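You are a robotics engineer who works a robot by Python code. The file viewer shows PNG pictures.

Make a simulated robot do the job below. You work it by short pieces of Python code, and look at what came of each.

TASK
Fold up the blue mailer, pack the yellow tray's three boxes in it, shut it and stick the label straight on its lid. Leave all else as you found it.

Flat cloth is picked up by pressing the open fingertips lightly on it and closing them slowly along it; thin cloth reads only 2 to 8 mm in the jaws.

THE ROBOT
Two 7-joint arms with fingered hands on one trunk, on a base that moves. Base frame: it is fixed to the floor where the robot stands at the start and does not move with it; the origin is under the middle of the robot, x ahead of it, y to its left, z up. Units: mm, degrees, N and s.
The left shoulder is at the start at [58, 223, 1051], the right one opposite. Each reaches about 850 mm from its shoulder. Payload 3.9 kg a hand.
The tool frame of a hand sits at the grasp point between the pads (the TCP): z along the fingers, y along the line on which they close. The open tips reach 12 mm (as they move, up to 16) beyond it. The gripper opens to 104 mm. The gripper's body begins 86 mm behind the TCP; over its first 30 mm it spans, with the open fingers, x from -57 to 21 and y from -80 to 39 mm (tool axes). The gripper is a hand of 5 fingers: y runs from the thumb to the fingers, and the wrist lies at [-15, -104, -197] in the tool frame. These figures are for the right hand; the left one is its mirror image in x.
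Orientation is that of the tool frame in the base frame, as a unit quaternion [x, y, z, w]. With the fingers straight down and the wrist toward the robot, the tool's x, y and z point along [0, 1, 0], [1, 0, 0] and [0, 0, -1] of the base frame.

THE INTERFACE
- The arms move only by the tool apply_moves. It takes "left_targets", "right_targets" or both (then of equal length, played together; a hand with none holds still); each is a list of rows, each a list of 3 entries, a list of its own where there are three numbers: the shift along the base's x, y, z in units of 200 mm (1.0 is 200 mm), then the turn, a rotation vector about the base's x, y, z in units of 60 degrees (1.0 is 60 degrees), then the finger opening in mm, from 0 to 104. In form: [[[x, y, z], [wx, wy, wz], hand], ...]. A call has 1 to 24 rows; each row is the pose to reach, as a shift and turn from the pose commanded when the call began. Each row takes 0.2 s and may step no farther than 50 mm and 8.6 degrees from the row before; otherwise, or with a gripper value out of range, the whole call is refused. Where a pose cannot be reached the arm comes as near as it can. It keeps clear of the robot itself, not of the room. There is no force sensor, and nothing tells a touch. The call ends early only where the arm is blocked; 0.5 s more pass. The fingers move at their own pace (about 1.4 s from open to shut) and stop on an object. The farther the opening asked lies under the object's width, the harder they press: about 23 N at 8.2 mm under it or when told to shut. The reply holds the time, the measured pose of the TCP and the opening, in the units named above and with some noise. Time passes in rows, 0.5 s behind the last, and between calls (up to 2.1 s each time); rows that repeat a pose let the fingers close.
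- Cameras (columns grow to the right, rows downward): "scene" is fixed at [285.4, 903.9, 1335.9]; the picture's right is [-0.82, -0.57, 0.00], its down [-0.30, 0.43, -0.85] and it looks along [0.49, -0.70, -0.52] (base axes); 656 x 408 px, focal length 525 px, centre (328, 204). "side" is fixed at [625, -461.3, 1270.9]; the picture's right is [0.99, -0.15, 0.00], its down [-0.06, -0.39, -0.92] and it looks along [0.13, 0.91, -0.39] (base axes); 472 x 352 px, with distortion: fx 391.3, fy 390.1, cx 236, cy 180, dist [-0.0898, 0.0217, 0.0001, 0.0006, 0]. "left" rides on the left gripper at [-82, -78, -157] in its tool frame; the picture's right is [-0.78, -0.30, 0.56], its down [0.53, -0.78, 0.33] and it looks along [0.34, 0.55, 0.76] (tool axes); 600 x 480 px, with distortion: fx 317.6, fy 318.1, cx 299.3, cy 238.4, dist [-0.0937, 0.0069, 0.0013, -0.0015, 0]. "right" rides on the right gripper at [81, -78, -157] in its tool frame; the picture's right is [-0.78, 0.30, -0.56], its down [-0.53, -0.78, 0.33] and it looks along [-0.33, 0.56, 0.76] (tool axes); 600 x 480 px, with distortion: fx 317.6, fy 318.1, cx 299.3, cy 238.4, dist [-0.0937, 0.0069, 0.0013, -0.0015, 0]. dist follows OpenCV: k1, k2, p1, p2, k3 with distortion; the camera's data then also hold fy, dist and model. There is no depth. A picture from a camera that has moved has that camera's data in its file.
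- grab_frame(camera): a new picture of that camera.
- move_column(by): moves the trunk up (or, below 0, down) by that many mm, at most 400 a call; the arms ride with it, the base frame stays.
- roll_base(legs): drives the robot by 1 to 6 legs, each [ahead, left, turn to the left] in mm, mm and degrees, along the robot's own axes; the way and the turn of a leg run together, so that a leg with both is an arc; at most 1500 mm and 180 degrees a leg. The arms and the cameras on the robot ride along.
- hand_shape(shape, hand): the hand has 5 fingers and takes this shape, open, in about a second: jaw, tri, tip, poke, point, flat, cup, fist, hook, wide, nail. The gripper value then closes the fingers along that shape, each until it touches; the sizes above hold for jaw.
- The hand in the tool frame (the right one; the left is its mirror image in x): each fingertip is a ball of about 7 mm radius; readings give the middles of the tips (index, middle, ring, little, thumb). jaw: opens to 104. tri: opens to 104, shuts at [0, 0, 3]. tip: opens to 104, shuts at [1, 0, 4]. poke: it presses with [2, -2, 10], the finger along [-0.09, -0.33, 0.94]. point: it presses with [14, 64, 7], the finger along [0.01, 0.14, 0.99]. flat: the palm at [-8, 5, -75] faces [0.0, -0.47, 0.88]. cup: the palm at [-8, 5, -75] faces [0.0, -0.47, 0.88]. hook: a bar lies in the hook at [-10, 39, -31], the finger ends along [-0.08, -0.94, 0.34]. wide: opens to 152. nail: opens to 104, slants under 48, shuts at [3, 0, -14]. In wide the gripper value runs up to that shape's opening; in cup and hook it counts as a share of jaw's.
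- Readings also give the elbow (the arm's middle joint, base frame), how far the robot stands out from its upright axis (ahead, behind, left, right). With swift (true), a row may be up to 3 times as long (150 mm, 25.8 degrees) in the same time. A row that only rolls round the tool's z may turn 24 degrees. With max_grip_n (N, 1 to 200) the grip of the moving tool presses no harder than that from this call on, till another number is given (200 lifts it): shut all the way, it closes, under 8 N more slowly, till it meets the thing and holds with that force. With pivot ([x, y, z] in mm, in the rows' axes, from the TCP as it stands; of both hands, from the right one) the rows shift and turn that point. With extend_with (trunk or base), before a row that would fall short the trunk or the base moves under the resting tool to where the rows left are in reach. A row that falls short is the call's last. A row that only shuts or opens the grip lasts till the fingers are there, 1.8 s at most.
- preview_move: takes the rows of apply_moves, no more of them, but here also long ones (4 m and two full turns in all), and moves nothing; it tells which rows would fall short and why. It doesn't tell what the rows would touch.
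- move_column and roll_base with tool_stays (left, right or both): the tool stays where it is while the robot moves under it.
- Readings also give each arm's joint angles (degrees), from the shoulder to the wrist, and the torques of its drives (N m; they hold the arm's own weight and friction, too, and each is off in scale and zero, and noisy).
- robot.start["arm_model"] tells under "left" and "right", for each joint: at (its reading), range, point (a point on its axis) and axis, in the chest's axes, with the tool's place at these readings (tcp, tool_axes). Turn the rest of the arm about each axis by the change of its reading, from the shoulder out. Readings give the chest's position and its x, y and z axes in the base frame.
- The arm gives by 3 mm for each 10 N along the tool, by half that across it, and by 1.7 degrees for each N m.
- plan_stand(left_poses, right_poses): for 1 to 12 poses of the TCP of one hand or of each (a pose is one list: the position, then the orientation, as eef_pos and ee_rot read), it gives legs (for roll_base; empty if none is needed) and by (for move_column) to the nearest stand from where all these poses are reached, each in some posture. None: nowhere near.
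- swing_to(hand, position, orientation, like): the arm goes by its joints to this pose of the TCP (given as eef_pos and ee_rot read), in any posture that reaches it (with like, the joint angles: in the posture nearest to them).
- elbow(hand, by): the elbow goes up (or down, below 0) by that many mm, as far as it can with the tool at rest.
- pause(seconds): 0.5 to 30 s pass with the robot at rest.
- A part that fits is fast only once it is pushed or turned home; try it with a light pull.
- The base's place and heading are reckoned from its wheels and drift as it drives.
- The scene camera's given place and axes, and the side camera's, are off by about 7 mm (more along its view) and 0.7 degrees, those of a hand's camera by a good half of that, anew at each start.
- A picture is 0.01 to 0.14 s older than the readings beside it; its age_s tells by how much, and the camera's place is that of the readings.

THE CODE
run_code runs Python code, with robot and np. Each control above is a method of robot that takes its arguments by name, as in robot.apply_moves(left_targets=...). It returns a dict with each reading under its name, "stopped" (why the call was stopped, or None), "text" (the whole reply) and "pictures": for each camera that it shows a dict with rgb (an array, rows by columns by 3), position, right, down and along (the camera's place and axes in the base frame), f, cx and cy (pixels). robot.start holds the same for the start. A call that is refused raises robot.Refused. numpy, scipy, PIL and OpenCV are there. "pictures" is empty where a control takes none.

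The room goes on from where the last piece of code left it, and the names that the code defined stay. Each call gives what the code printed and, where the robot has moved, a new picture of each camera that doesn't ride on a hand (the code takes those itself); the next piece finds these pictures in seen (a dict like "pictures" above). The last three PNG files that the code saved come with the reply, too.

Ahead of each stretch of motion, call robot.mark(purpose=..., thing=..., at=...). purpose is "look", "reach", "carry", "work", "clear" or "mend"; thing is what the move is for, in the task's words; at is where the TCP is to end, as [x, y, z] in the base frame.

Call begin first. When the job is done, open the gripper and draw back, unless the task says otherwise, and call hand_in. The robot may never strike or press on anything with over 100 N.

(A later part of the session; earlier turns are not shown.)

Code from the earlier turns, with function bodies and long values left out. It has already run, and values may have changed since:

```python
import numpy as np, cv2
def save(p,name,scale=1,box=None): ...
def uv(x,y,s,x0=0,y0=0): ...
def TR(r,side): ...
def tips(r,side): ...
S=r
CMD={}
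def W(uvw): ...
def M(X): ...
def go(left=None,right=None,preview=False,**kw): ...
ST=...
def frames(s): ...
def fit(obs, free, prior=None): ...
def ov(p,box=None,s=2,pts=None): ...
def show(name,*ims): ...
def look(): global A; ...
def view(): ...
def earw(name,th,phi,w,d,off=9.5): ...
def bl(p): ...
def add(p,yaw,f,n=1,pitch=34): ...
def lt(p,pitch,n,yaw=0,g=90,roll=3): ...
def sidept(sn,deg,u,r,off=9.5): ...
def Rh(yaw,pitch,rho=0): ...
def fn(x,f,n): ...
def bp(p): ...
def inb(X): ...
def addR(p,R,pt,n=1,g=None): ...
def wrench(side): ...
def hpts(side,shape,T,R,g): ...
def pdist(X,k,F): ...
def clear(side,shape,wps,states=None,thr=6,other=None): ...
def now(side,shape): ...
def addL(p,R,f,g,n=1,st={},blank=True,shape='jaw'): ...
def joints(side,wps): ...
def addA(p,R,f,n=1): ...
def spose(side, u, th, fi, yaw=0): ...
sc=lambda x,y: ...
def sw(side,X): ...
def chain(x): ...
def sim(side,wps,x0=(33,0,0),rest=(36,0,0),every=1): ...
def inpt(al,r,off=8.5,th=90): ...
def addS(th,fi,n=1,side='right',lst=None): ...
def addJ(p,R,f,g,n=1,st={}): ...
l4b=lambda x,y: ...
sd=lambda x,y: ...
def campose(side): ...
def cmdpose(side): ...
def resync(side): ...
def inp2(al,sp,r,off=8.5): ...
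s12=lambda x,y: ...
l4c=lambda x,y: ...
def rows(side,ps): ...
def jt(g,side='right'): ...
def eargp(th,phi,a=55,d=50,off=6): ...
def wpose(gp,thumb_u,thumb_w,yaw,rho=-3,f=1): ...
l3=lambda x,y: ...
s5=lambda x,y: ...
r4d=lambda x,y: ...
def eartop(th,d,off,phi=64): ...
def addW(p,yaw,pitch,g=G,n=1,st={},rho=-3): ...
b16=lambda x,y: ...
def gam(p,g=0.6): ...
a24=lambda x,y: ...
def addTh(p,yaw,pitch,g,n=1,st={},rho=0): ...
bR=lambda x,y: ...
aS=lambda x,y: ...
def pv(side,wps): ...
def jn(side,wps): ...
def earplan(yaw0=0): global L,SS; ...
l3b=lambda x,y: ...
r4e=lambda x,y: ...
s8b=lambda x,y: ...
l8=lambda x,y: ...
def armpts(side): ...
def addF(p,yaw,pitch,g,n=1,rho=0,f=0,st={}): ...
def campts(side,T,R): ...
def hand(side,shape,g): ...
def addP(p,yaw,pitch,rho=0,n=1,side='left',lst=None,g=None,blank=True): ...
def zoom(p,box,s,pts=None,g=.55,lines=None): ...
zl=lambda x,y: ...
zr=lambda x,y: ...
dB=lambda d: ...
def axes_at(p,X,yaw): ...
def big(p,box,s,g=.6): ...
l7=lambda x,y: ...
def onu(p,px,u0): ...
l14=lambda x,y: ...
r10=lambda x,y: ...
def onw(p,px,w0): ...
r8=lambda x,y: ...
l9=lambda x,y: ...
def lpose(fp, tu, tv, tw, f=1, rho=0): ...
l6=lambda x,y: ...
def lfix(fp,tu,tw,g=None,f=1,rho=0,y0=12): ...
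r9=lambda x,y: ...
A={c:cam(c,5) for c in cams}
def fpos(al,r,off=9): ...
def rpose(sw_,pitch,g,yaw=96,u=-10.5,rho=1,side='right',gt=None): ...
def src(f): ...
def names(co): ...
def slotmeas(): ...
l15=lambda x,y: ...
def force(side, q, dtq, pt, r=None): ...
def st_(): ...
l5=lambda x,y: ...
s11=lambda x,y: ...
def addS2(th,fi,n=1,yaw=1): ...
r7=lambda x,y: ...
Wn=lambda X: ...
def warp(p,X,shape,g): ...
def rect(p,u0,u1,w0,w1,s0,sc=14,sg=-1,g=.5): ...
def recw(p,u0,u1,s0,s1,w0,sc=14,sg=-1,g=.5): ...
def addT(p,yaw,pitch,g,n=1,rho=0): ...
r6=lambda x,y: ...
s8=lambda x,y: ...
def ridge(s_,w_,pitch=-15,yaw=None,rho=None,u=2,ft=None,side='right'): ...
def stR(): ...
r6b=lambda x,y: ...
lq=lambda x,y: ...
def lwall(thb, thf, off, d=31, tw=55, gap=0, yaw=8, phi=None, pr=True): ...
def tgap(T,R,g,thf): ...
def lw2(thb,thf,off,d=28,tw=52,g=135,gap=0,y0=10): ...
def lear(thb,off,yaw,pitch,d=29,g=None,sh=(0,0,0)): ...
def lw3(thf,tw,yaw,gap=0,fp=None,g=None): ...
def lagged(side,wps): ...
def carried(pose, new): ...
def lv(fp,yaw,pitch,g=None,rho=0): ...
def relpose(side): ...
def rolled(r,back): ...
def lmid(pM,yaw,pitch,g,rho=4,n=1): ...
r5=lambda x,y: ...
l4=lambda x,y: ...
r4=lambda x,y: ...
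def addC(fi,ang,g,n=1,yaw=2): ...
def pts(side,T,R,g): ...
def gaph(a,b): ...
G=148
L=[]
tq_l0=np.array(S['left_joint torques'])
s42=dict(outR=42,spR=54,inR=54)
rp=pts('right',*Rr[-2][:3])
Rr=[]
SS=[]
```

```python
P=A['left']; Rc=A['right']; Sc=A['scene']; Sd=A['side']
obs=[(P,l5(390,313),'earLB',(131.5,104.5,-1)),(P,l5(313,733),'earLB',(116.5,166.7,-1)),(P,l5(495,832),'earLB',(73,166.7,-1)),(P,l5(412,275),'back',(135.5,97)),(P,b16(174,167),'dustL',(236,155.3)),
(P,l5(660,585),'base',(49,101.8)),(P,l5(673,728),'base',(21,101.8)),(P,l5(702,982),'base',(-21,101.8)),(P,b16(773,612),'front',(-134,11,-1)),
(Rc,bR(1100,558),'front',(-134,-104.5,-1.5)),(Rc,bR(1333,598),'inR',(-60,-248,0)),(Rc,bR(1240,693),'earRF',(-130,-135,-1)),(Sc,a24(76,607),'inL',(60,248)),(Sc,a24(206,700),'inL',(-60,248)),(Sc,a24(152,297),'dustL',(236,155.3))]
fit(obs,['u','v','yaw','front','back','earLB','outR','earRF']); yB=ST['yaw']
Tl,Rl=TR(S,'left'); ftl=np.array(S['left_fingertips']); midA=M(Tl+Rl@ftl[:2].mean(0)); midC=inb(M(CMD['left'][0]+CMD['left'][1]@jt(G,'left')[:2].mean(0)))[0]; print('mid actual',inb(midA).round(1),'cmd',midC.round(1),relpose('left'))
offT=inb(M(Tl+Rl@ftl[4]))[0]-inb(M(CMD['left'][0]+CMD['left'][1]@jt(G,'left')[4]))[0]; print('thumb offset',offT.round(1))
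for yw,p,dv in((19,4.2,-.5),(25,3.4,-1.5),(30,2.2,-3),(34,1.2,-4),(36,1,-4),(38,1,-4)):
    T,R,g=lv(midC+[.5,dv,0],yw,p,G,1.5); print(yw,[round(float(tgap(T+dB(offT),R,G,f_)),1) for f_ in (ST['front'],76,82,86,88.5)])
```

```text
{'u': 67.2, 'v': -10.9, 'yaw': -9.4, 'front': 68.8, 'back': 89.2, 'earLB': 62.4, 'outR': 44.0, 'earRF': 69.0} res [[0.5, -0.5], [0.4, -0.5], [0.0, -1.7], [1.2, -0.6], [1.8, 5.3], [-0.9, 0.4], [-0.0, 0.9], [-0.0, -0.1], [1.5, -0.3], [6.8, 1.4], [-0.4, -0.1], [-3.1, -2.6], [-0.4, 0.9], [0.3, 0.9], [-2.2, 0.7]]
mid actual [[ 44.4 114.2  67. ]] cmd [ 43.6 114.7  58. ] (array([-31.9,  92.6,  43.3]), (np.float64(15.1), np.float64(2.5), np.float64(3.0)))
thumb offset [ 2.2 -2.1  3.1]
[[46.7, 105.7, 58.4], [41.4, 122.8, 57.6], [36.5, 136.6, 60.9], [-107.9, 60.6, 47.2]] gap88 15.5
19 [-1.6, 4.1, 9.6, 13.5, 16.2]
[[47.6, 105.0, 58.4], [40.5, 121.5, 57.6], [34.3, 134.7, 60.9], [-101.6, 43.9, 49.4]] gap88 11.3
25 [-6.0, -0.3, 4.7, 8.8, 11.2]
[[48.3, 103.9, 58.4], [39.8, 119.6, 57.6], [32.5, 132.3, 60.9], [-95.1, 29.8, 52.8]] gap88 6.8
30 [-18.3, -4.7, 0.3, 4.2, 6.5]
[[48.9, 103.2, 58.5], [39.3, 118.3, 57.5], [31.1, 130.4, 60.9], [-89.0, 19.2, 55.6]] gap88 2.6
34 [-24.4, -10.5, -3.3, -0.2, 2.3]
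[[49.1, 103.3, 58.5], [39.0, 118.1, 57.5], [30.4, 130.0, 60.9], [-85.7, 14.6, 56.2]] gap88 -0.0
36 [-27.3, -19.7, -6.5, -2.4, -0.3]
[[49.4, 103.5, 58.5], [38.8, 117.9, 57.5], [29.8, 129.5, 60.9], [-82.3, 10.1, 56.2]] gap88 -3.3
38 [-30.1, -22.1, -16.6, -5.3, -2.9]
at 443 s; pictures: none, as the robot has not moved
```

```python
L=[lv(midC+[0,dv,0],yw,p,G,r_)+(n,) for yw,p,dv,r_,n in((19,4,-.5,2.5,1),(24,3.5,-1.5,2,1),(28,2.7,-2.5,1.5,1),(31.5,1.9,-3.3,1.5,1),(34.5,1.2,-4,1.5,2))]
robot.mark(purpose='work',thing='blue mailer: stand the front wall upright',at=[float(x) for x in W(L[-1][0])])
go(left=L); ST.update(front=87,earRF=84); look(); save(A['left'],'l.png',5,(200,100,440,320))
print(inb(M(tips(S,'left'))).round(1).tolist()); print(sw('right',M(tips(S,'right'))).round(1).tolist())
```

```text
[[46.2, 105.7, 58.3], [40.9, 122.8, 57.7], [36.0, 136.5, 61.3], [-108.5, 60.8, 47.7]] gap88 16.0
[[47.0, 104.9, 58.4], [40.2, 121.5, 57.6], [34.1, 134.8, 61.1], [-103.3, 46.5, 49.1]] gap88 12.7
[[47.5, 104.2, 58.4], [39.6, 120.3, 57.6], [32.7, 133.1, 60.9], [-98.3, 35.3, 51.4]] gap88 9.1
[[48.0, 103.7, 58.4], [39.1, 119.2, 57.6], [31.4, 131.6, 60.9], [-93.4, 25.9, 53.6]] gap88 5.5
[[48.4, 103.2, 58.5], [38.7, 118.2, 57.5], [30.4, 130.3, 60.9], [-88.7, 18.1, 55.6]] gap88 2.3
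left tcp [56.88 55.54 52.01] err [-0.74 -0.24  6.86] 2.0deg g 146.7 q [  91.   16. -107.   91.   49.  -84.  108.] tq [13.67, 0.66, 3.74, -1.09, 0.51, -0.05, -0.06]
   tips [[132.7, 82.3, 68.4], [125.9, 100.0, 67.3], [112.3, 110.7, 65.1], [102.0, 122.6, 85.2], [-16.8, 22.2, 60.3]]
right tcp [ 53.35 -35.09  11.61] err [ 0.21  4.25 11.03] 0.2deg g 23.3 q [ 61.  22. -61.  71.  83. -66. -44.] tq [6.5, 4.54, -1.2, 0.11, -1.29, -0.69, -0.18]
   tips [[50.8, -16.0, 8.5], [67.4, -20.0, 7.2], [83.0, -21.2, 11.8], [98.8, -22.1, 23.8], [49.7, -53.7, 8.3]]
  >> left joints allow a turn about the tool's z of: [70.0, -90.0]
[[49.5, 102.6, 68.4], [39.9, 119.0, 67.3], [24.7, 127.4, 65.1], [12.7, 137.5, 85.2], [-88.3, 19.0, 60.3]]
[[99.4, 9.5], [98.1, 8.2], [99.5, 12.8], [101.1, 24.8], [62.0, 9.3]]
at 444 s; pictures: scene, side, a.png, b.png, l.png
```

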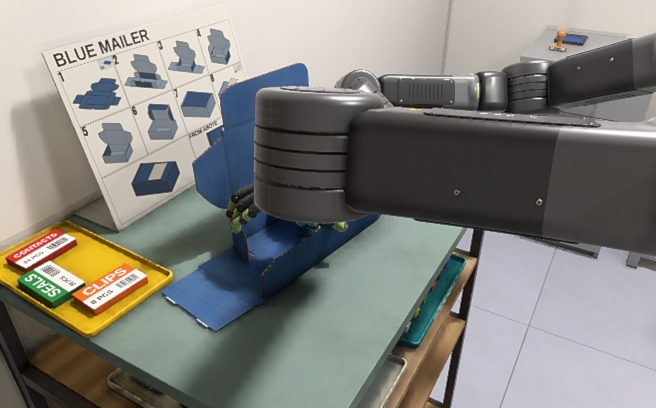

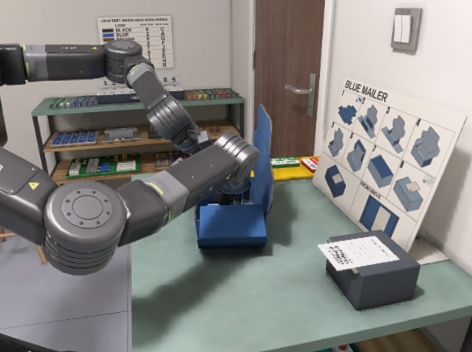

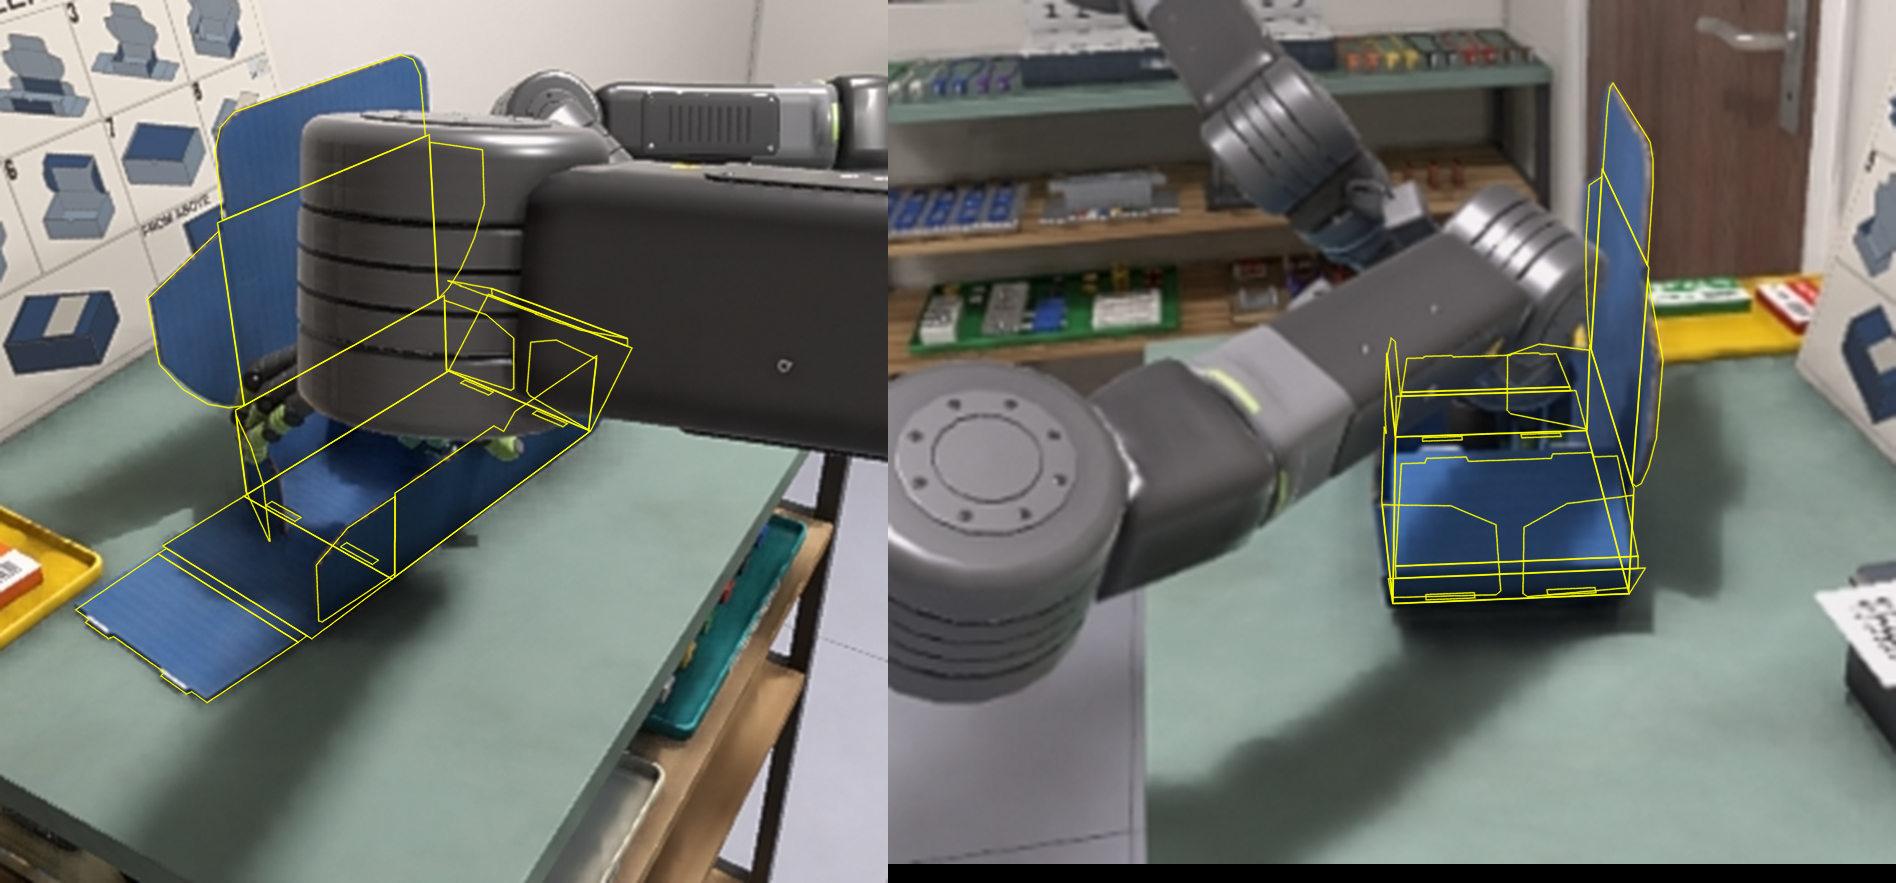

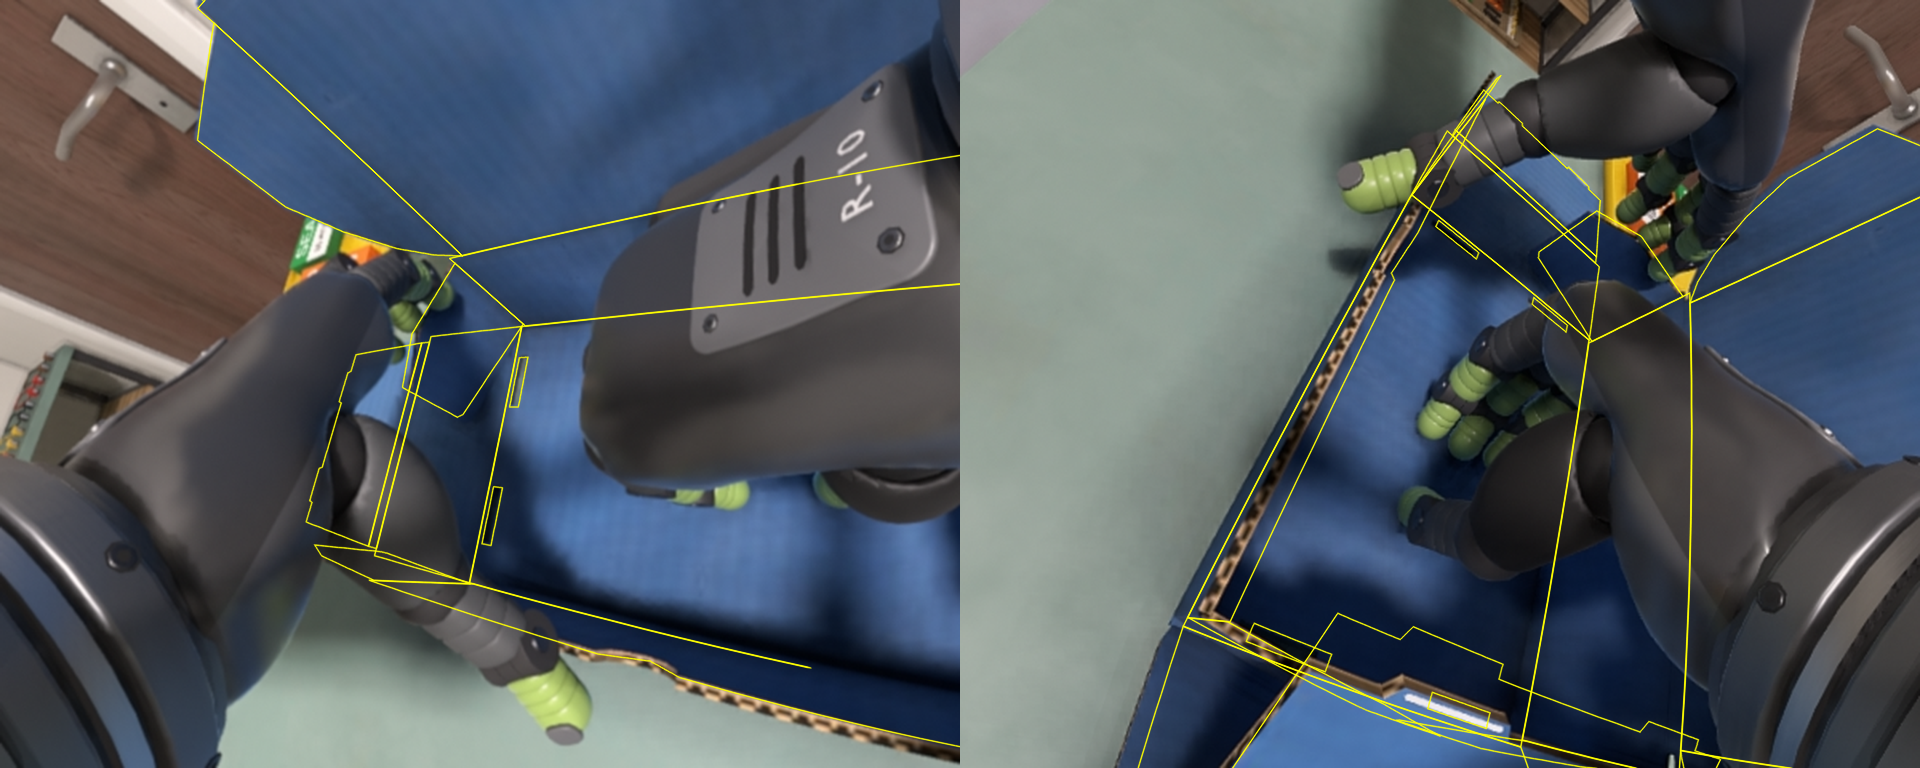

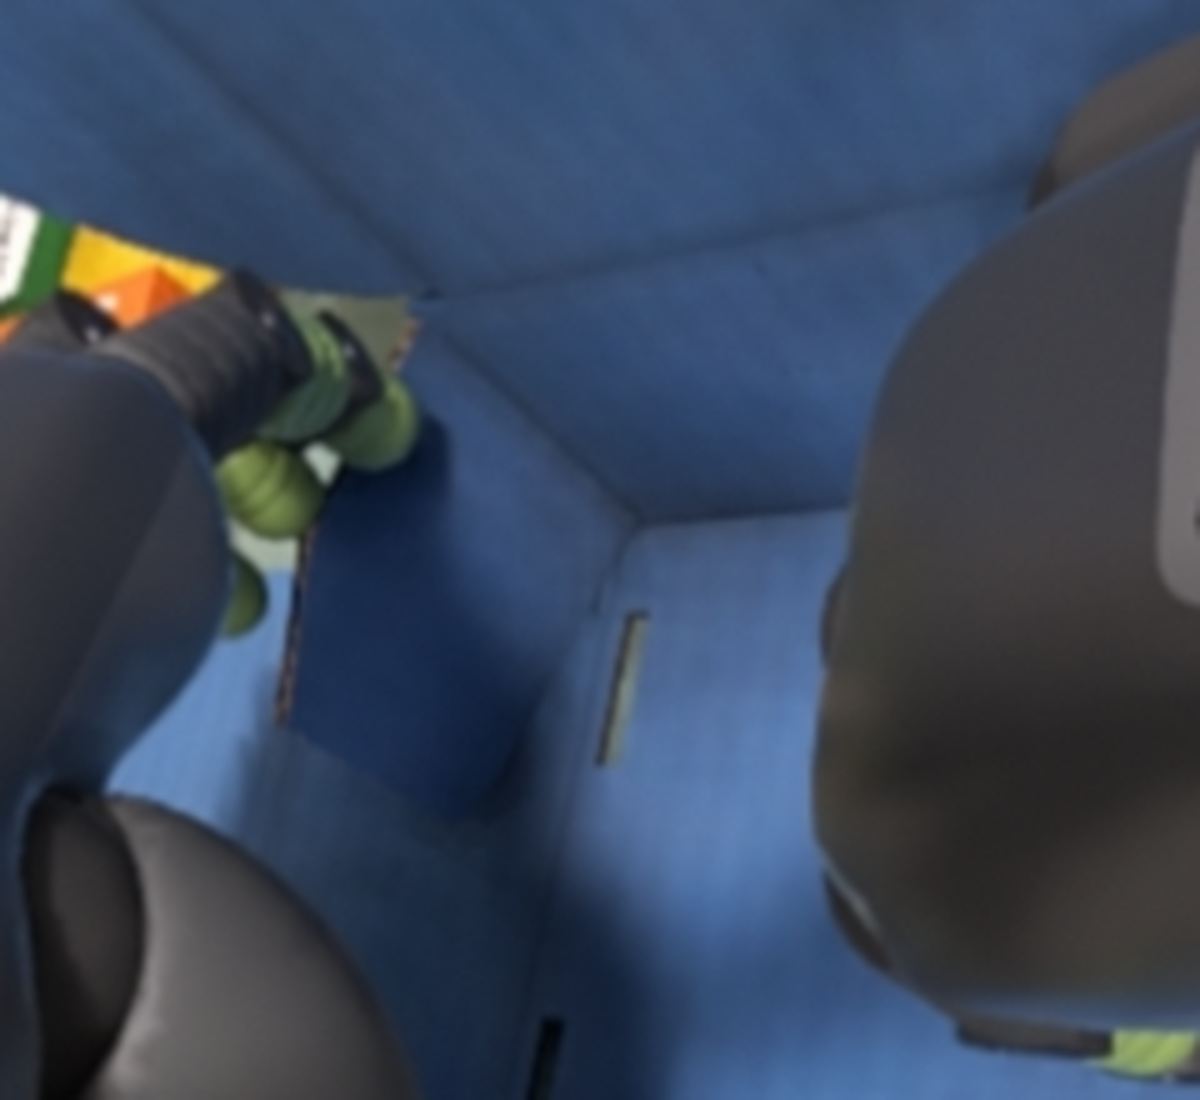

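```python
P=A['left']; Rc=A['right']; Sc=A['scene']; Sd=A['side']
obs=[(P,l5(416,322),'earLB',(131.5,104.5,-1)),(P,l5(282,722),'earLB',(116.5,166.7,-1)),(P,l5(455,822),'earLB',(73,166.7,-1)),(P,l5(435,294),'back',(135.5,97)),(P,b16(197,140),'dustL',(236,155.3)),
(P,l5(638,613),'base',(49,101.8)),(P,l5(609,766),'base',(21,101.8)),(P,l5(552,1020),'base',(-21,101.8)),(P,b16(678,688),'front',(-134,-11,-1)),
(Rc,bR(1204,608),'front',(-134,-104.5,-1.5)),(Rc,bR(1172,624),'outR',(-68,-107,-2)),(Rc,bR(1403,676),'inR',(-46,-251,0)),(Sc,a24(76,607),'inL',(60,248)),(Sc,a24(206,700),'inL',(-60,248)),(Sc,a24(150,297),'dustL',(236,155.3)),
(Sd,aS(1640,572),'outR',(68,-176,-1)),(Sd,aS(1385,580),'outR',(-68,-176,-1))]
fit(obs,['u','v','yaw','front','back','earLB','outR','inR']); yB=ST['yaw']
print(chain((ST['outR'],ST['spR'],ST['inR'])).round(1)); print(inb(M(tips(S,'left'))).round(1).tolist()); print(sw('right',M(tips(S,'right'))).round(1).tolist())
show('a.png',big(Sd,(180,185,290,265),9),ov(Sd,(180,185,290,265),s=9))
```

```text
{'u': 65.9, 'v': -11.1, 'yaw': -10.1, 'front': 86.2, 'back': 89.7, 'earLB': 69.0, 'outR': 40.7, 'inR': 48.4} res [[1.4, 0.0], [0.1, 0.9], [-0.1, -1.0], [2.9, 1.2], [0.4, -0.1], [0.5, 0.6], [-0.1, 1.0], [0.8, 0.3], [-1.4, 1.7], [1.4, 0.0], [0.1, 0.5], [0.4, -0.1], [-0.5, -0.1], [-0.9, 0.4], [-0.3, 0.5], [-0.0, 1.8], [-0.9, 2.0]]
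[[  0.    0. ]
 [-52.3  45. ]
 [-51.7  52. ]
 [  1.1  91.6]]
[[49.4, 103.7, 68.4], [39.6, 119.9, 67.3], [24.3, 128.1, 65.1], [12.1, 138.0, 85.2], [-87.3, 18.3, 60.3]]
[[99.6, 9.5], [98.5, 8.2], [100.1, 12.8], [102.0, 24.8], [62.2, 9.3]]
at 444 s; pictures: a.png
```

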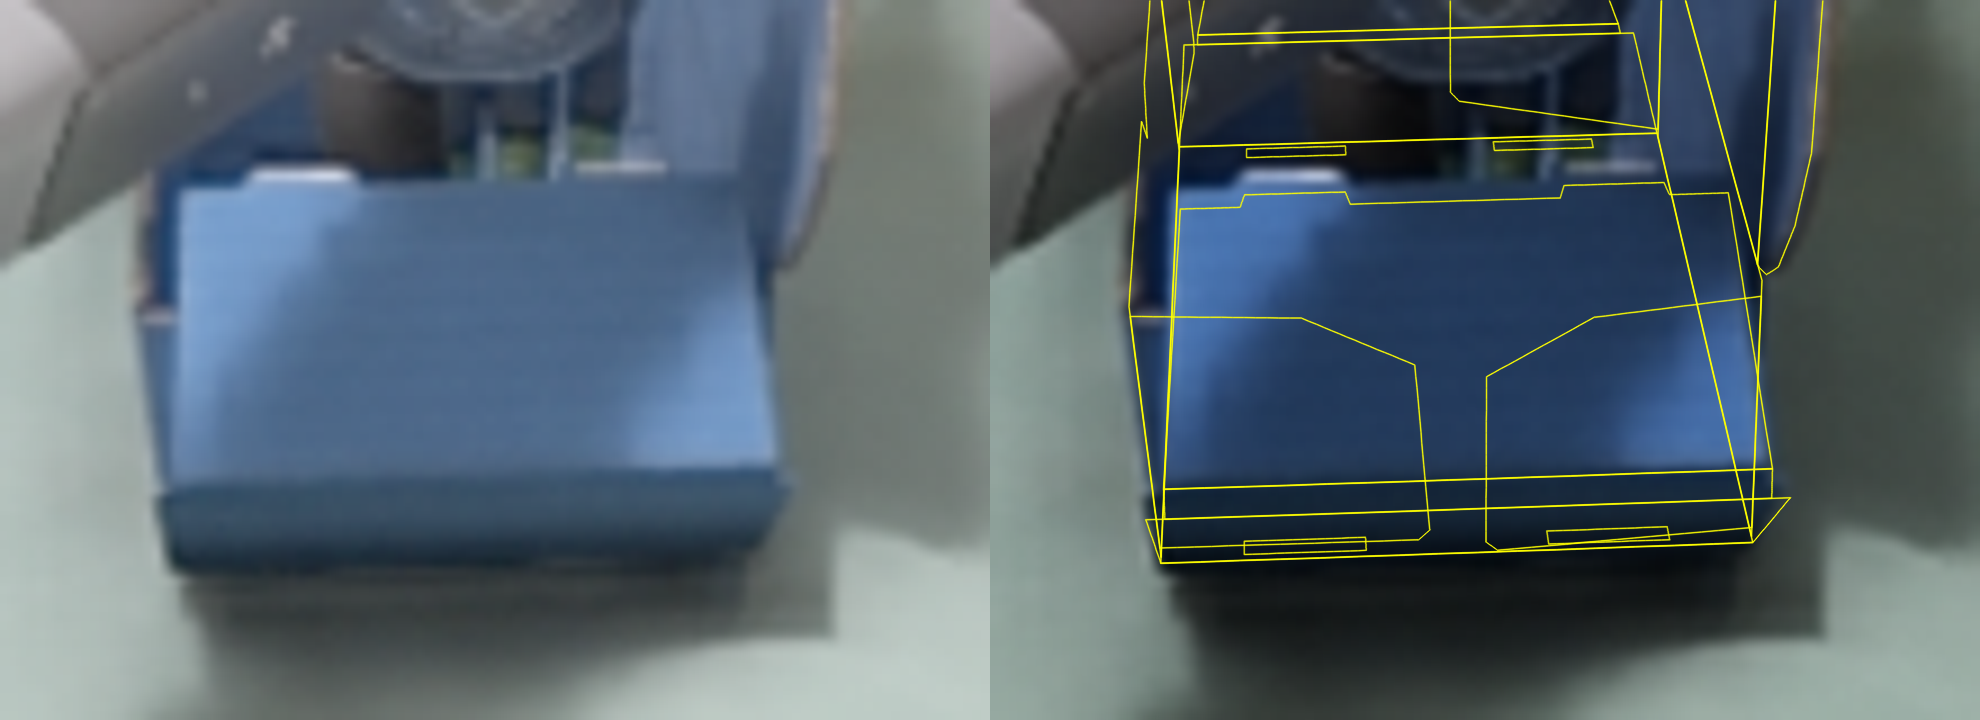

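```python
ST.update(outR=45,spR=48,inR=52); print(chain((45,48,52)).round(1))
LP=now('left','jaw'); Fc=frames(ST); print('left cam',inb(LP[0][-1]).round(0), sw('right',LP[0][-1]).round(0))
import io,contextlib
def quiet(f,*a,**k):
    with contextlib.redirect_stdout(io.StringIO()): return f(*a,**k)
def cl_r(s_,w_,p_,g_,u_,yr,rho=0):
    rp=pts('right',*quiet(rpose,[s_,w_],p_,g_,yaw=yr,u=u_,rho=rho)); return gaph(LP,rp)[0],min(float((pdist(rp[0],k,Fc)-rp[1]).min()) for k in('inR','spR')),min(float((pdist(rp[0],k,Fc)-rp[1]).min()) for k in('front','back','lid','dustR'))
print(np.round(cl_r(99,9,2,22,-4,90),1))
for w_ in (25,45,65,85,105,120):
    best=[]
    for s_ in range(40,111,10):
        for p_ in range(0,36,5):
            for u_ in (-4,4):
                c_=cl_r(s_,w_,p_,22,u_,90); best.append((min(c_[0]-4,c_[1],c_[2]+3),s_,p_,u_,np.round(c_,1).tolist()))
    best.sort(reverse=True); print(w_,[b[1:] for b in best[:3]])
```

```text
[[  0.    0. ]
 [-48.8  48.8]
 [-48.4  55.8]
 [  5.6  93.6]]
left cam [[-48. -60. 214.]] [[ 47. 215.]]
[19.6 18.6 15.8]
25 [(110, 10, -4, [28.7, 19.5, 16.2]), (100, 5, -4, [22.4, 18.9, 16.3]), (90, 0, -4, [16.9, 17.2, 16.3])]
45 [(110, 15, -4, [33.2, 19.5, 16.8]), (100, 10, -4, [28.1, 18.2, 16.9]), (110, 10, -4, [21.5, 27.4, 16.9])]
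65 [(110, 20, -4, [28.3, 22.1, 17.3]), (100, 15, -4, [23.9, 20.3, 17.4]), (110, 15, -4, [21.3, 29.0, 17.4])]
85 [(110, 30, -4, [24.4, 20.5, 17.7]), (100, 25, -4, [20.4, 19.3, 17.9]), (110, 25, -4, [19.1, 27.1, 17.9])]
105 [(110, 35, 4, [19.4, 28.3, 10.2]), (100, 35, 4, [19.1, 21.6, 10.2]), (90, 35, 4, [19.2, 15.5, 10.2])]
120 [(60, 30, 4, [16.7, 13.3, 10.8]), (70, 35, 4, [16.4, 16.9, 10.7]), (60, 35, 4, [21.5, 11.0, 10.7])]
at 444 s; pictures: none, as the robot has not moved
```

```python
Rr=[rpose([s_,w_],p_,22,yaw=90,u=u_,rho=0)+(1,) for s_,w_,p_,u_ in((99,14,3,-4),(101,42,9.5,-4),(104,65,17,-4),(104,86,25.3,-3),(95,108,33,0))]
Rr.append(rpose([62,124],34,30,yaw=90,u=2,rho=0)+(1,))
U=-5
for th,fi,n in[((-18,101),(28,131),2),((-63,82),(6,129),2),((-90,56),(0,119),2),((-80,38),(6,110),1)]: addS2(th,fi,n,yaw=1)
clear('right','jaw',Rr,None,thr=17,other=LP[:2]); go(right=Rr,preview=True)
```

```text
g 22 f [99 14] tips [[99.0, 15.1], [99.0, 14.9], [99.8, 18.9], [62.0, 14.2]]
g 22 f [101  42] tips [[101.0, 43.1], [101.0, 42.9], [101.3, 47.0], [64.3, 38.0]]
g 22 f [104  65] tips [[104.0, 66.1], [104.0, 65.9], [103.8, 70.0], [68.3, 56.2]]
g 22 f [104  86] tips [[104.0, 87.1], [104.0, 86.9], [103.2, 90.9], [70.1, 72.2]]
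g 22 f [ 95 108] tips [[94.9, 109.1], [95.1, 108.9], [93.7, 112.8], [63.4, 89.8]]
g 30 f [ 62 124] tips [[61.9, 125.1], [62.1, 124.9], [60.7, 128.8], [24.1, 100.8]]
39.9 [[27.7, 132.3], [28.2, 132.0], [27.0, 135.9], [-18.0, 102.0]]
68.5 [[5.5, 130.5], [6.2, 130.0], [5.0, 133.8], [-63.0, 83.0]]
94.9 [[-0.6, 120.7], [0.2, 120.0], [-1.1, 123.8], [-90.0, 57.0]]
97.2 [[5.3, 111.7], [6.2, 111.0], [4.6, 114.7], [-80.0, 39.0]]
0 wp 0 {'base': (-4.8, 't2'), 'lid': (16.0, 'palm'), 'inR': (15.5, 't1'), 'dustR': (16.5, 'wrist'), 'table': (-2.8, 't2')}
1 wp 1 {'base': (13.6, 't2'), 'lid': (16.2, 'palm'), 'table': (15.6, 't2')}
2 wp 2 {'lid': (17.0, 'palm')}
3 wp 3 {'lid': (16.9, 'palm')}
4 wp 4 {'lid': (14.4, 'palm'), 'hand': (13.0, 'palm')}
5 wp 5 {'lid': (13.3, 'palm'), 'dustR': (12.8, 'palm'), 'hand': (11.8, 'palm'), 'tuck': (15.2, 'palm'), 'inR': (8.7, 't2')}
6 wp 6 {'lid': (16.2, 'palm'), 'inR': (-1.9, 't2'), 'dustR': (13.9, 'palm')}
7 wp 6 {'inR': (1.7, 't2')}
8 wp 7 {'inR': (11.8, 't2')}
9 wp 7 {'inR': (17.0, 't2')}
10 wp 8 {}
11 wp 8 {}
12 wp 9 {'inR': (8.2, 'm2')}
13 rows: every row is in reach
right fingertips at the last pose, as now bent (base frame): [[709.0, 190.0, 908.0], [726.0, 189.0, 908.0], [742.0, 186.0, 911.0], [757.0, 179.0, 922.0], [713.0, 162.0, 885.0]]
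at 444 s; pictures: scene, side
```

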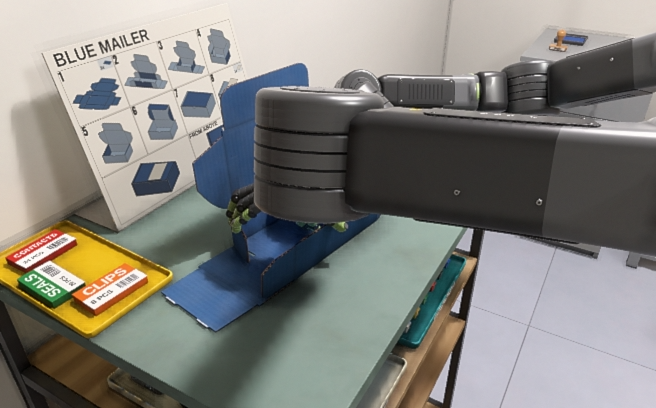

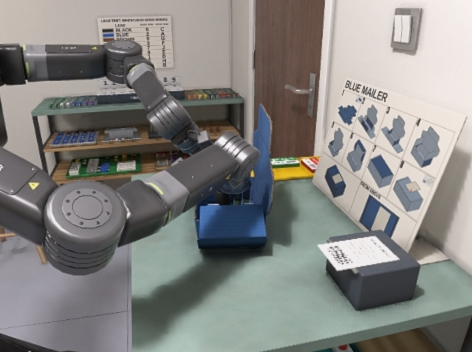

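```python
Rr=[quiet(rpose,[s_,w_],p_,22,yaw=90,u=u_,rho=0)+(n,) for s_,w_,p_,u_,n in((99,14,3,-4,1),(101,42,9.5,-4,1),(104,65,17,-4,1),(104,86,25.3,-3,1),(93,108,33.5,0,1),(72,125,37,3,1),(50,136,37,3,2))]
Rr.append(rpose([22,138],36,36,yaw=90,u=2,rho=0)+(1,))
U=-5
for th,fi,n in[((-60,88),(4,134),2),((-90,58),(0,121),2),((-80,38),(6,112),1)]: addS2(th,fi,n,yaw=1)
Rr[-1]=Rr[-1][:2]+(99.,1); Rr[-2]=Rr[-2][:2]+(99.,2)
clear('right','jaw',Rr,None,thr=15,other=LP[:2])
```

```text
g 36 f [ 22 138] tips [[21.9, 139.1], [22.1, 138.9], [20.6, 142.7], [-19.9, 110.0]]
63.8 [[3.5, 135.5], [4.2, 135.0], [2.9, 138.8], [-60.0, 89.0]]
94.9 [[-0.6, 122.7], [0.2, 122.0], [-1.1, 125.8], [-90.0, 59.0]]
98.5 [[5.3, 113.7], [6.2, 113.0], [4.6, 116.7], [-80.0, 39.0]]
0 wp 0 {'base': (-4.8, 't2'), 'table': (-2.8, 't2')}
1 wp 1 {'base': (13.6, 't2')}
2 wp 2 {}
3 wp 3 {}
4 wp 4 {'lid': (14.4, 'palm'), 'hand': (13.2, 'palm')}
5 wp 5 {'lid': (11.8, 'palm'), 'hand': (11.7, 'palm'), 'tuck': (12.4, 'palm'), 'dustR': (12.0, 'palm')}
6 wp 6 {'lid': (11.9, 'palm'), 'tuck': (12.5, 'palm'), 'dustR': (11.9, 'palm')}
7 wp 6 {'lid': (14.3, 'palm'), 'dustR': (14.0, 'palm')}
8 wp 7 {'inR': (10.5, 't2')}
9 wp 8 {}
10 wp 8 {}
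11 wp 9 {}
12 wp 9 {}
13 wp 10 {'inR': (10.4, 'm2')}
at 444 s; pictures: none, as the robot has not moved
```

```python
robot.mark(purpose='reach',thing='blue mailer right side wall',at=[float(x) for x in W(Rr[-1][0])])
go(right=Rr); look()
print(inb(M(tips(S,'left'))).round(1).tolist()); print(sw('right',M(tips(S,'right'))).round(1).tolist())
show('l.png',zoom(A['right'],(130,150,400,420),4))
```

```text
left tcp [57.81 54.66 51.51] err [ 0.19 -1.12  6.36] 1.6deg g 146.6 q [  92.   15. -108.   90.   50.  -83.  109.] tq [12.66, 1.08, 2.87, -0.97, 0.81, 0.22, -0.23]
   tips [[133.5, 81.8, 67.0], [125.3, 99.1, 66.6], [112.9, 110.2, 64.6], [102.6, 122.0, 84.7], [-15.9, 21.1, 60.0]]
right tcp [  33.64 -154.14   78.31] err [-1.15 -0.65  0.71] 0.2deg g 95.1 q [ 40.  36. -30.  72. 122. -71. -81.] tq [14.12, 5.31, 4.71, 5.35, 1.25, 0.21, 0.01]
   tips [[34.9, -109.9, 111.8], [51.4, -112.1, 112.7], [67.0, -117.3, 116.3], [79.9, -133.5, 125.6], [27.1, -194.7, 39.5]]
  >> right joints allow a turn about the tool's z of: [50.0, -100.0]
[[50.2, 103.3, 67.0], [39.2, 118.9, 66.6], [25.0, 127.7, 64.6], [12.8, 137.5, 84.7], [-86.2, 17.4, 60.0]]
[[4.3, 112.8], [5.0, 113.7], [2.7, 117.3], [-11.1, 126.6], [-80.6, 40.5]]
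at 448 s; pictures: scene, side, a.png, b.png, l.png
```

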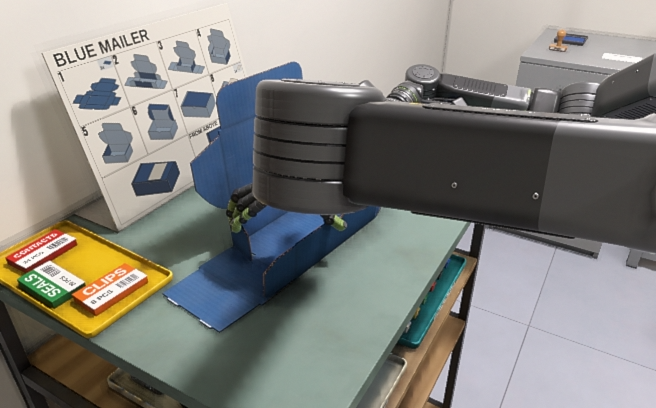

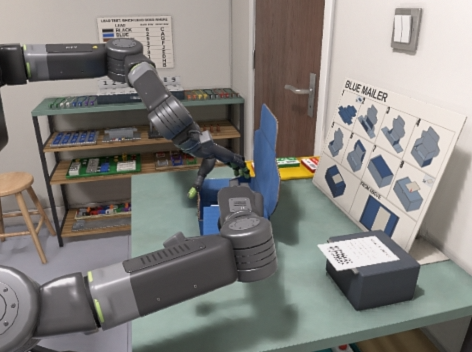

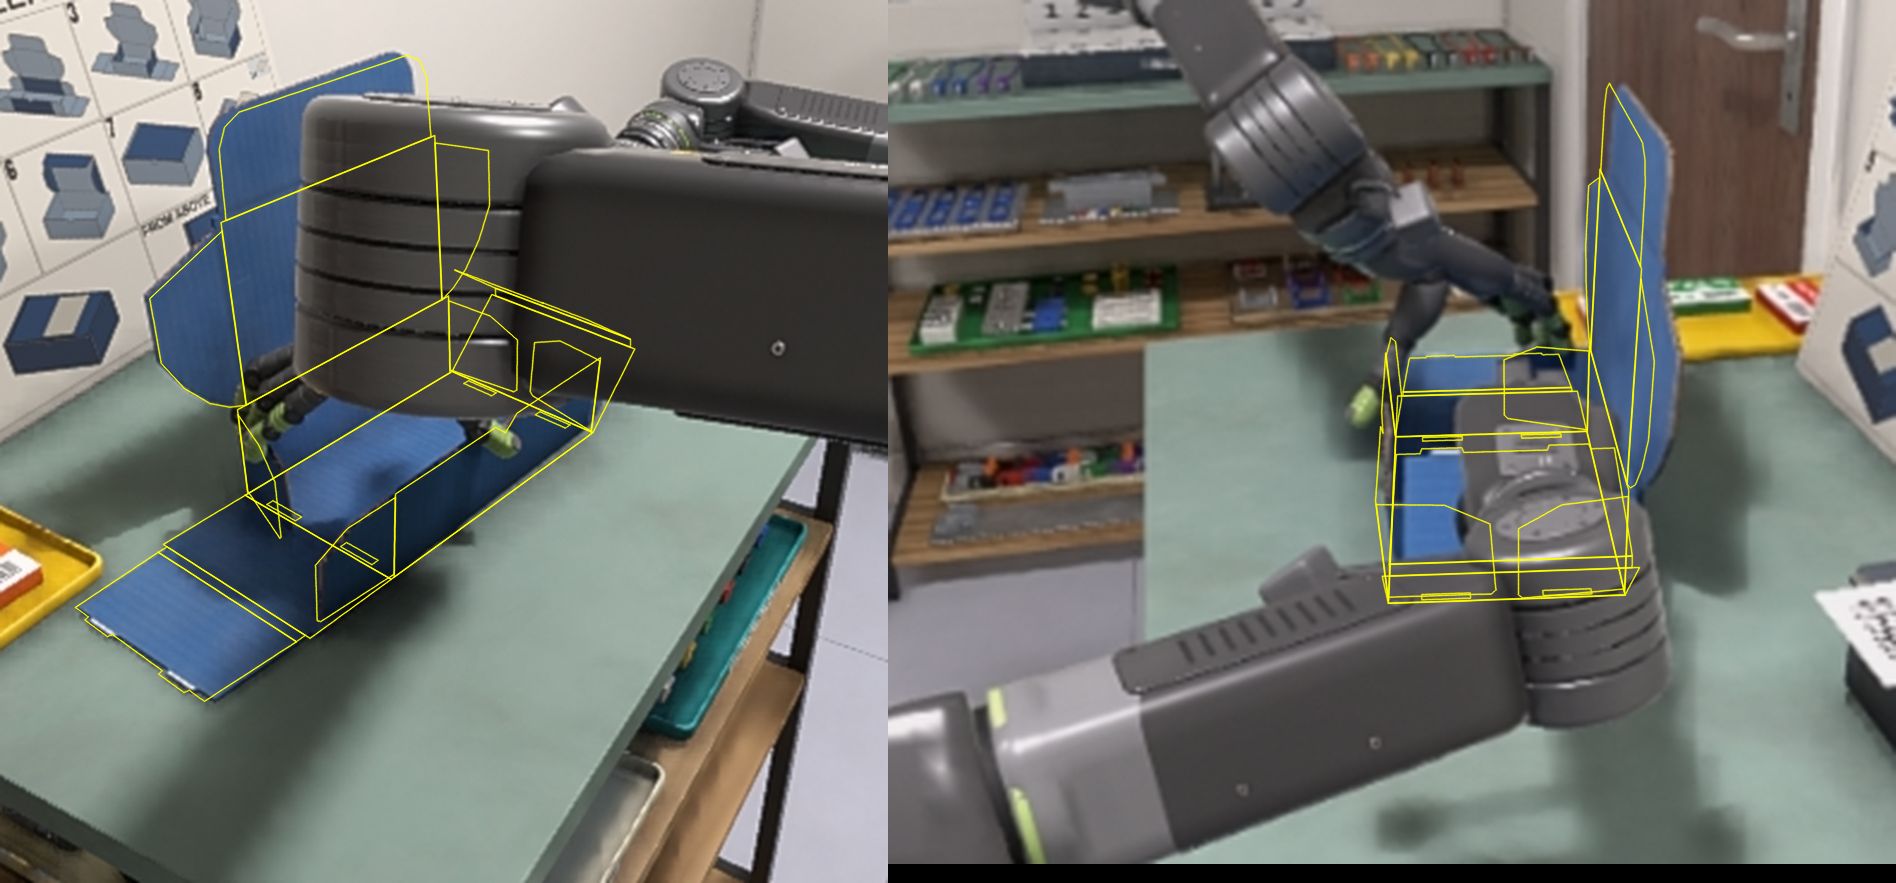

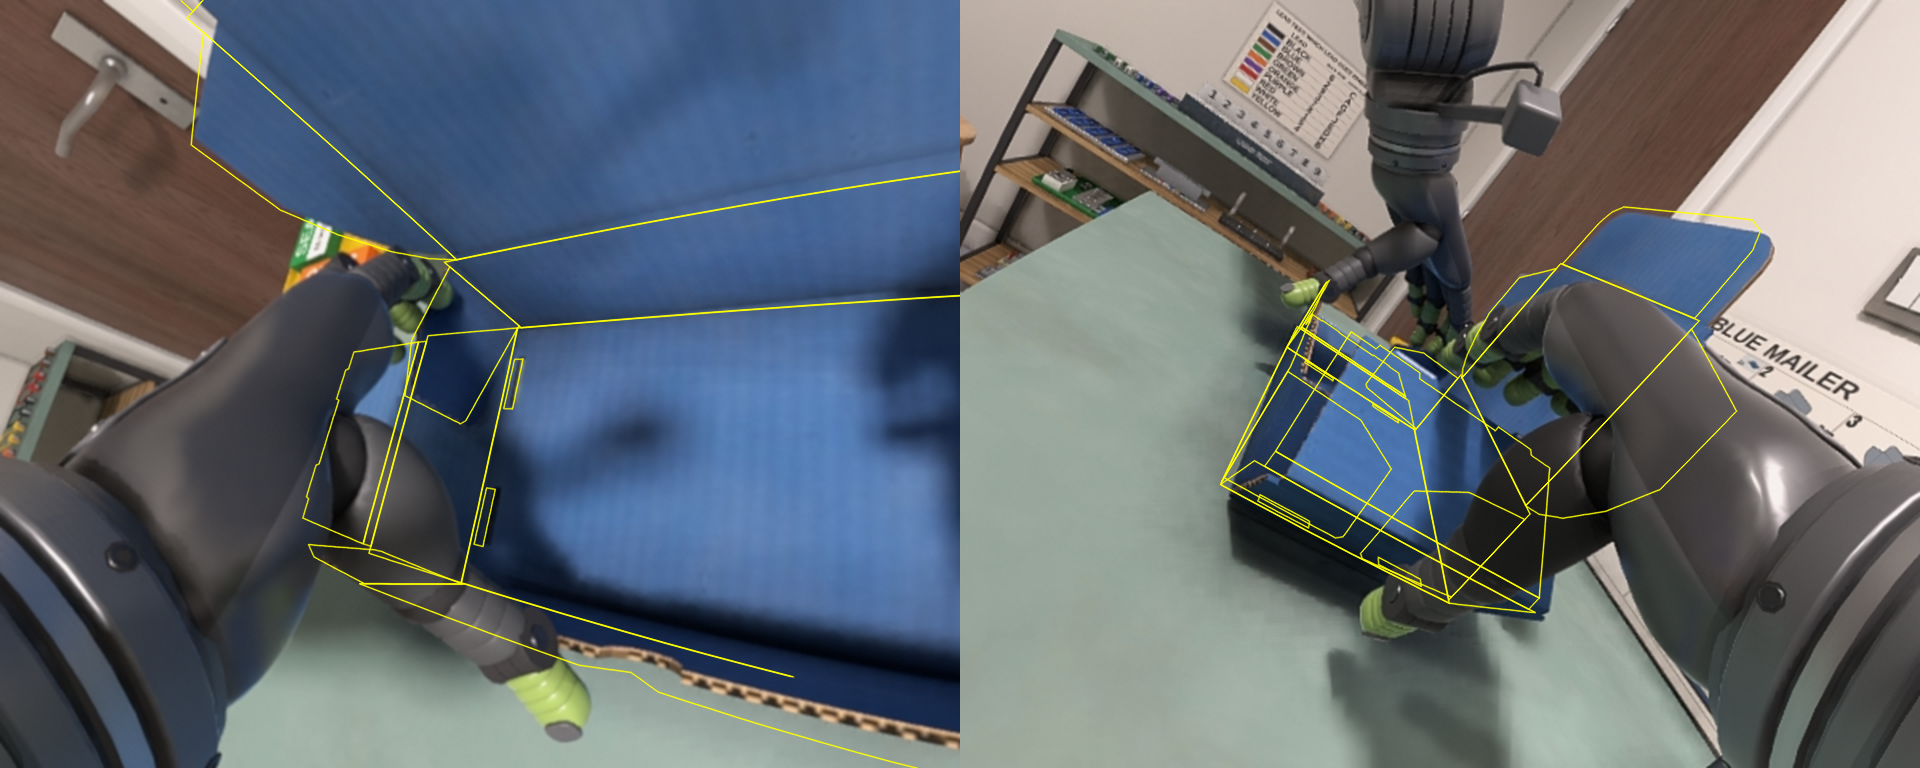

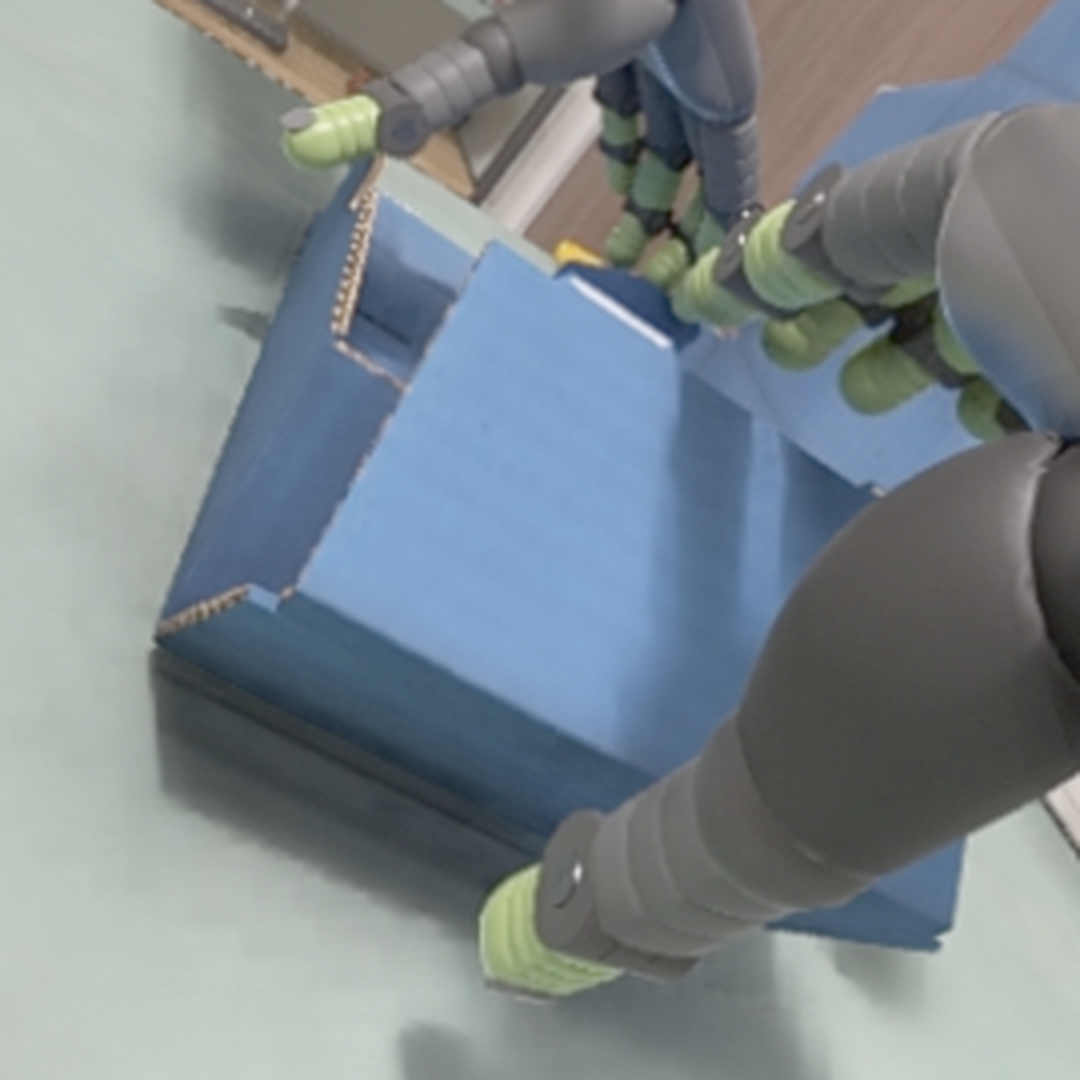

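```python
P=A['left']; Rc=A['right']; Sc=A['scene']; Sd=A['side']
r4=lambda x,y:np.array(uv(x,y,4,130,150))
obs=[(P,b16(196,143),'dustL',(236,155.3)),(P,b16(682,680),'front',(-134,-11,-1)),(P,b16(519,384),'base',(35,101.8)),(P,b16(489,516),'base',(-35,101.8)),
(Rc,r4(338,338),'front',(-134,-104.5,-1.5)),(Rc,r4(158,638),'outR',(-68,-107,-2)),(Rc,r4(248,590),'outR',(-68,-176,-1)),(Rc,r4(937,948),'outR',(68,-176,-2)),(Rc,r4(300,585),'inR',(-64,-183,-2)),(Rc,r4(492,242),'inR',(-60,-248,-2)),(Sc,a24(78,610),'inL',(60,248)),(Sc,a24(211,702),'inL',(-60,248)),(Sc,a24(145,297),'dustL',(236,155.3)),(Sd,aS(1621,86),'tuck',(326,73))]
fit(obs,['u','v','yaw','front','back','outR','inR']); yB=ST['yaw']
print(chain((ST['outR'],ST['spR'],ST['inR'])).round(1)); print(inb(M(tips(S,'left'))).round(1).tolist()); print(sw('right',M(tips(S,'right'))).round(1).tolist(),relpose('right')); view()
```

```text
{'u': 67.8, 'v': -13.8, 'yaw': -8.7, 'front': 88.3, 'back': 88.4, 'outR': 44.8, 'inR': 50.3} res [[-1.4, -1.9], [-3.4, -0.4], [-2.3, -0.4], [0.2, 0.9], [-1.3, 1.3], [-3.4, 2.0], [-0.6, 1.6], [0.8, 2.9], [1.9, -5.7], [0.0, -0.2], [0.8, -0.5], [1.2, -0.8], [1.1, -0.0], [-0.6, -0.8]]
[[  0.    0. ]
 [-49.   48.6]
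 [-48.7  55.6]
 [  4.1  95.2]]
[[50.5, 104.4, 67.0], [39.8, 120.3, 66.6], [25.8, 129.4, 64.6], [13.9, 139.5, 84.7], [-88.0, 21.9, 60.0]]
[[7.1, 112.8], [7.4, 113.7], [4.6, 117.3], [-9.5, 126.6], [-77.9, 40.5]] (array([ -11.6, -143.1,   77.6]), (np.float64(89.6), np.float64(41.7), np.float64(0.0)))
at 448 s; pictures: a.png, b.png
```

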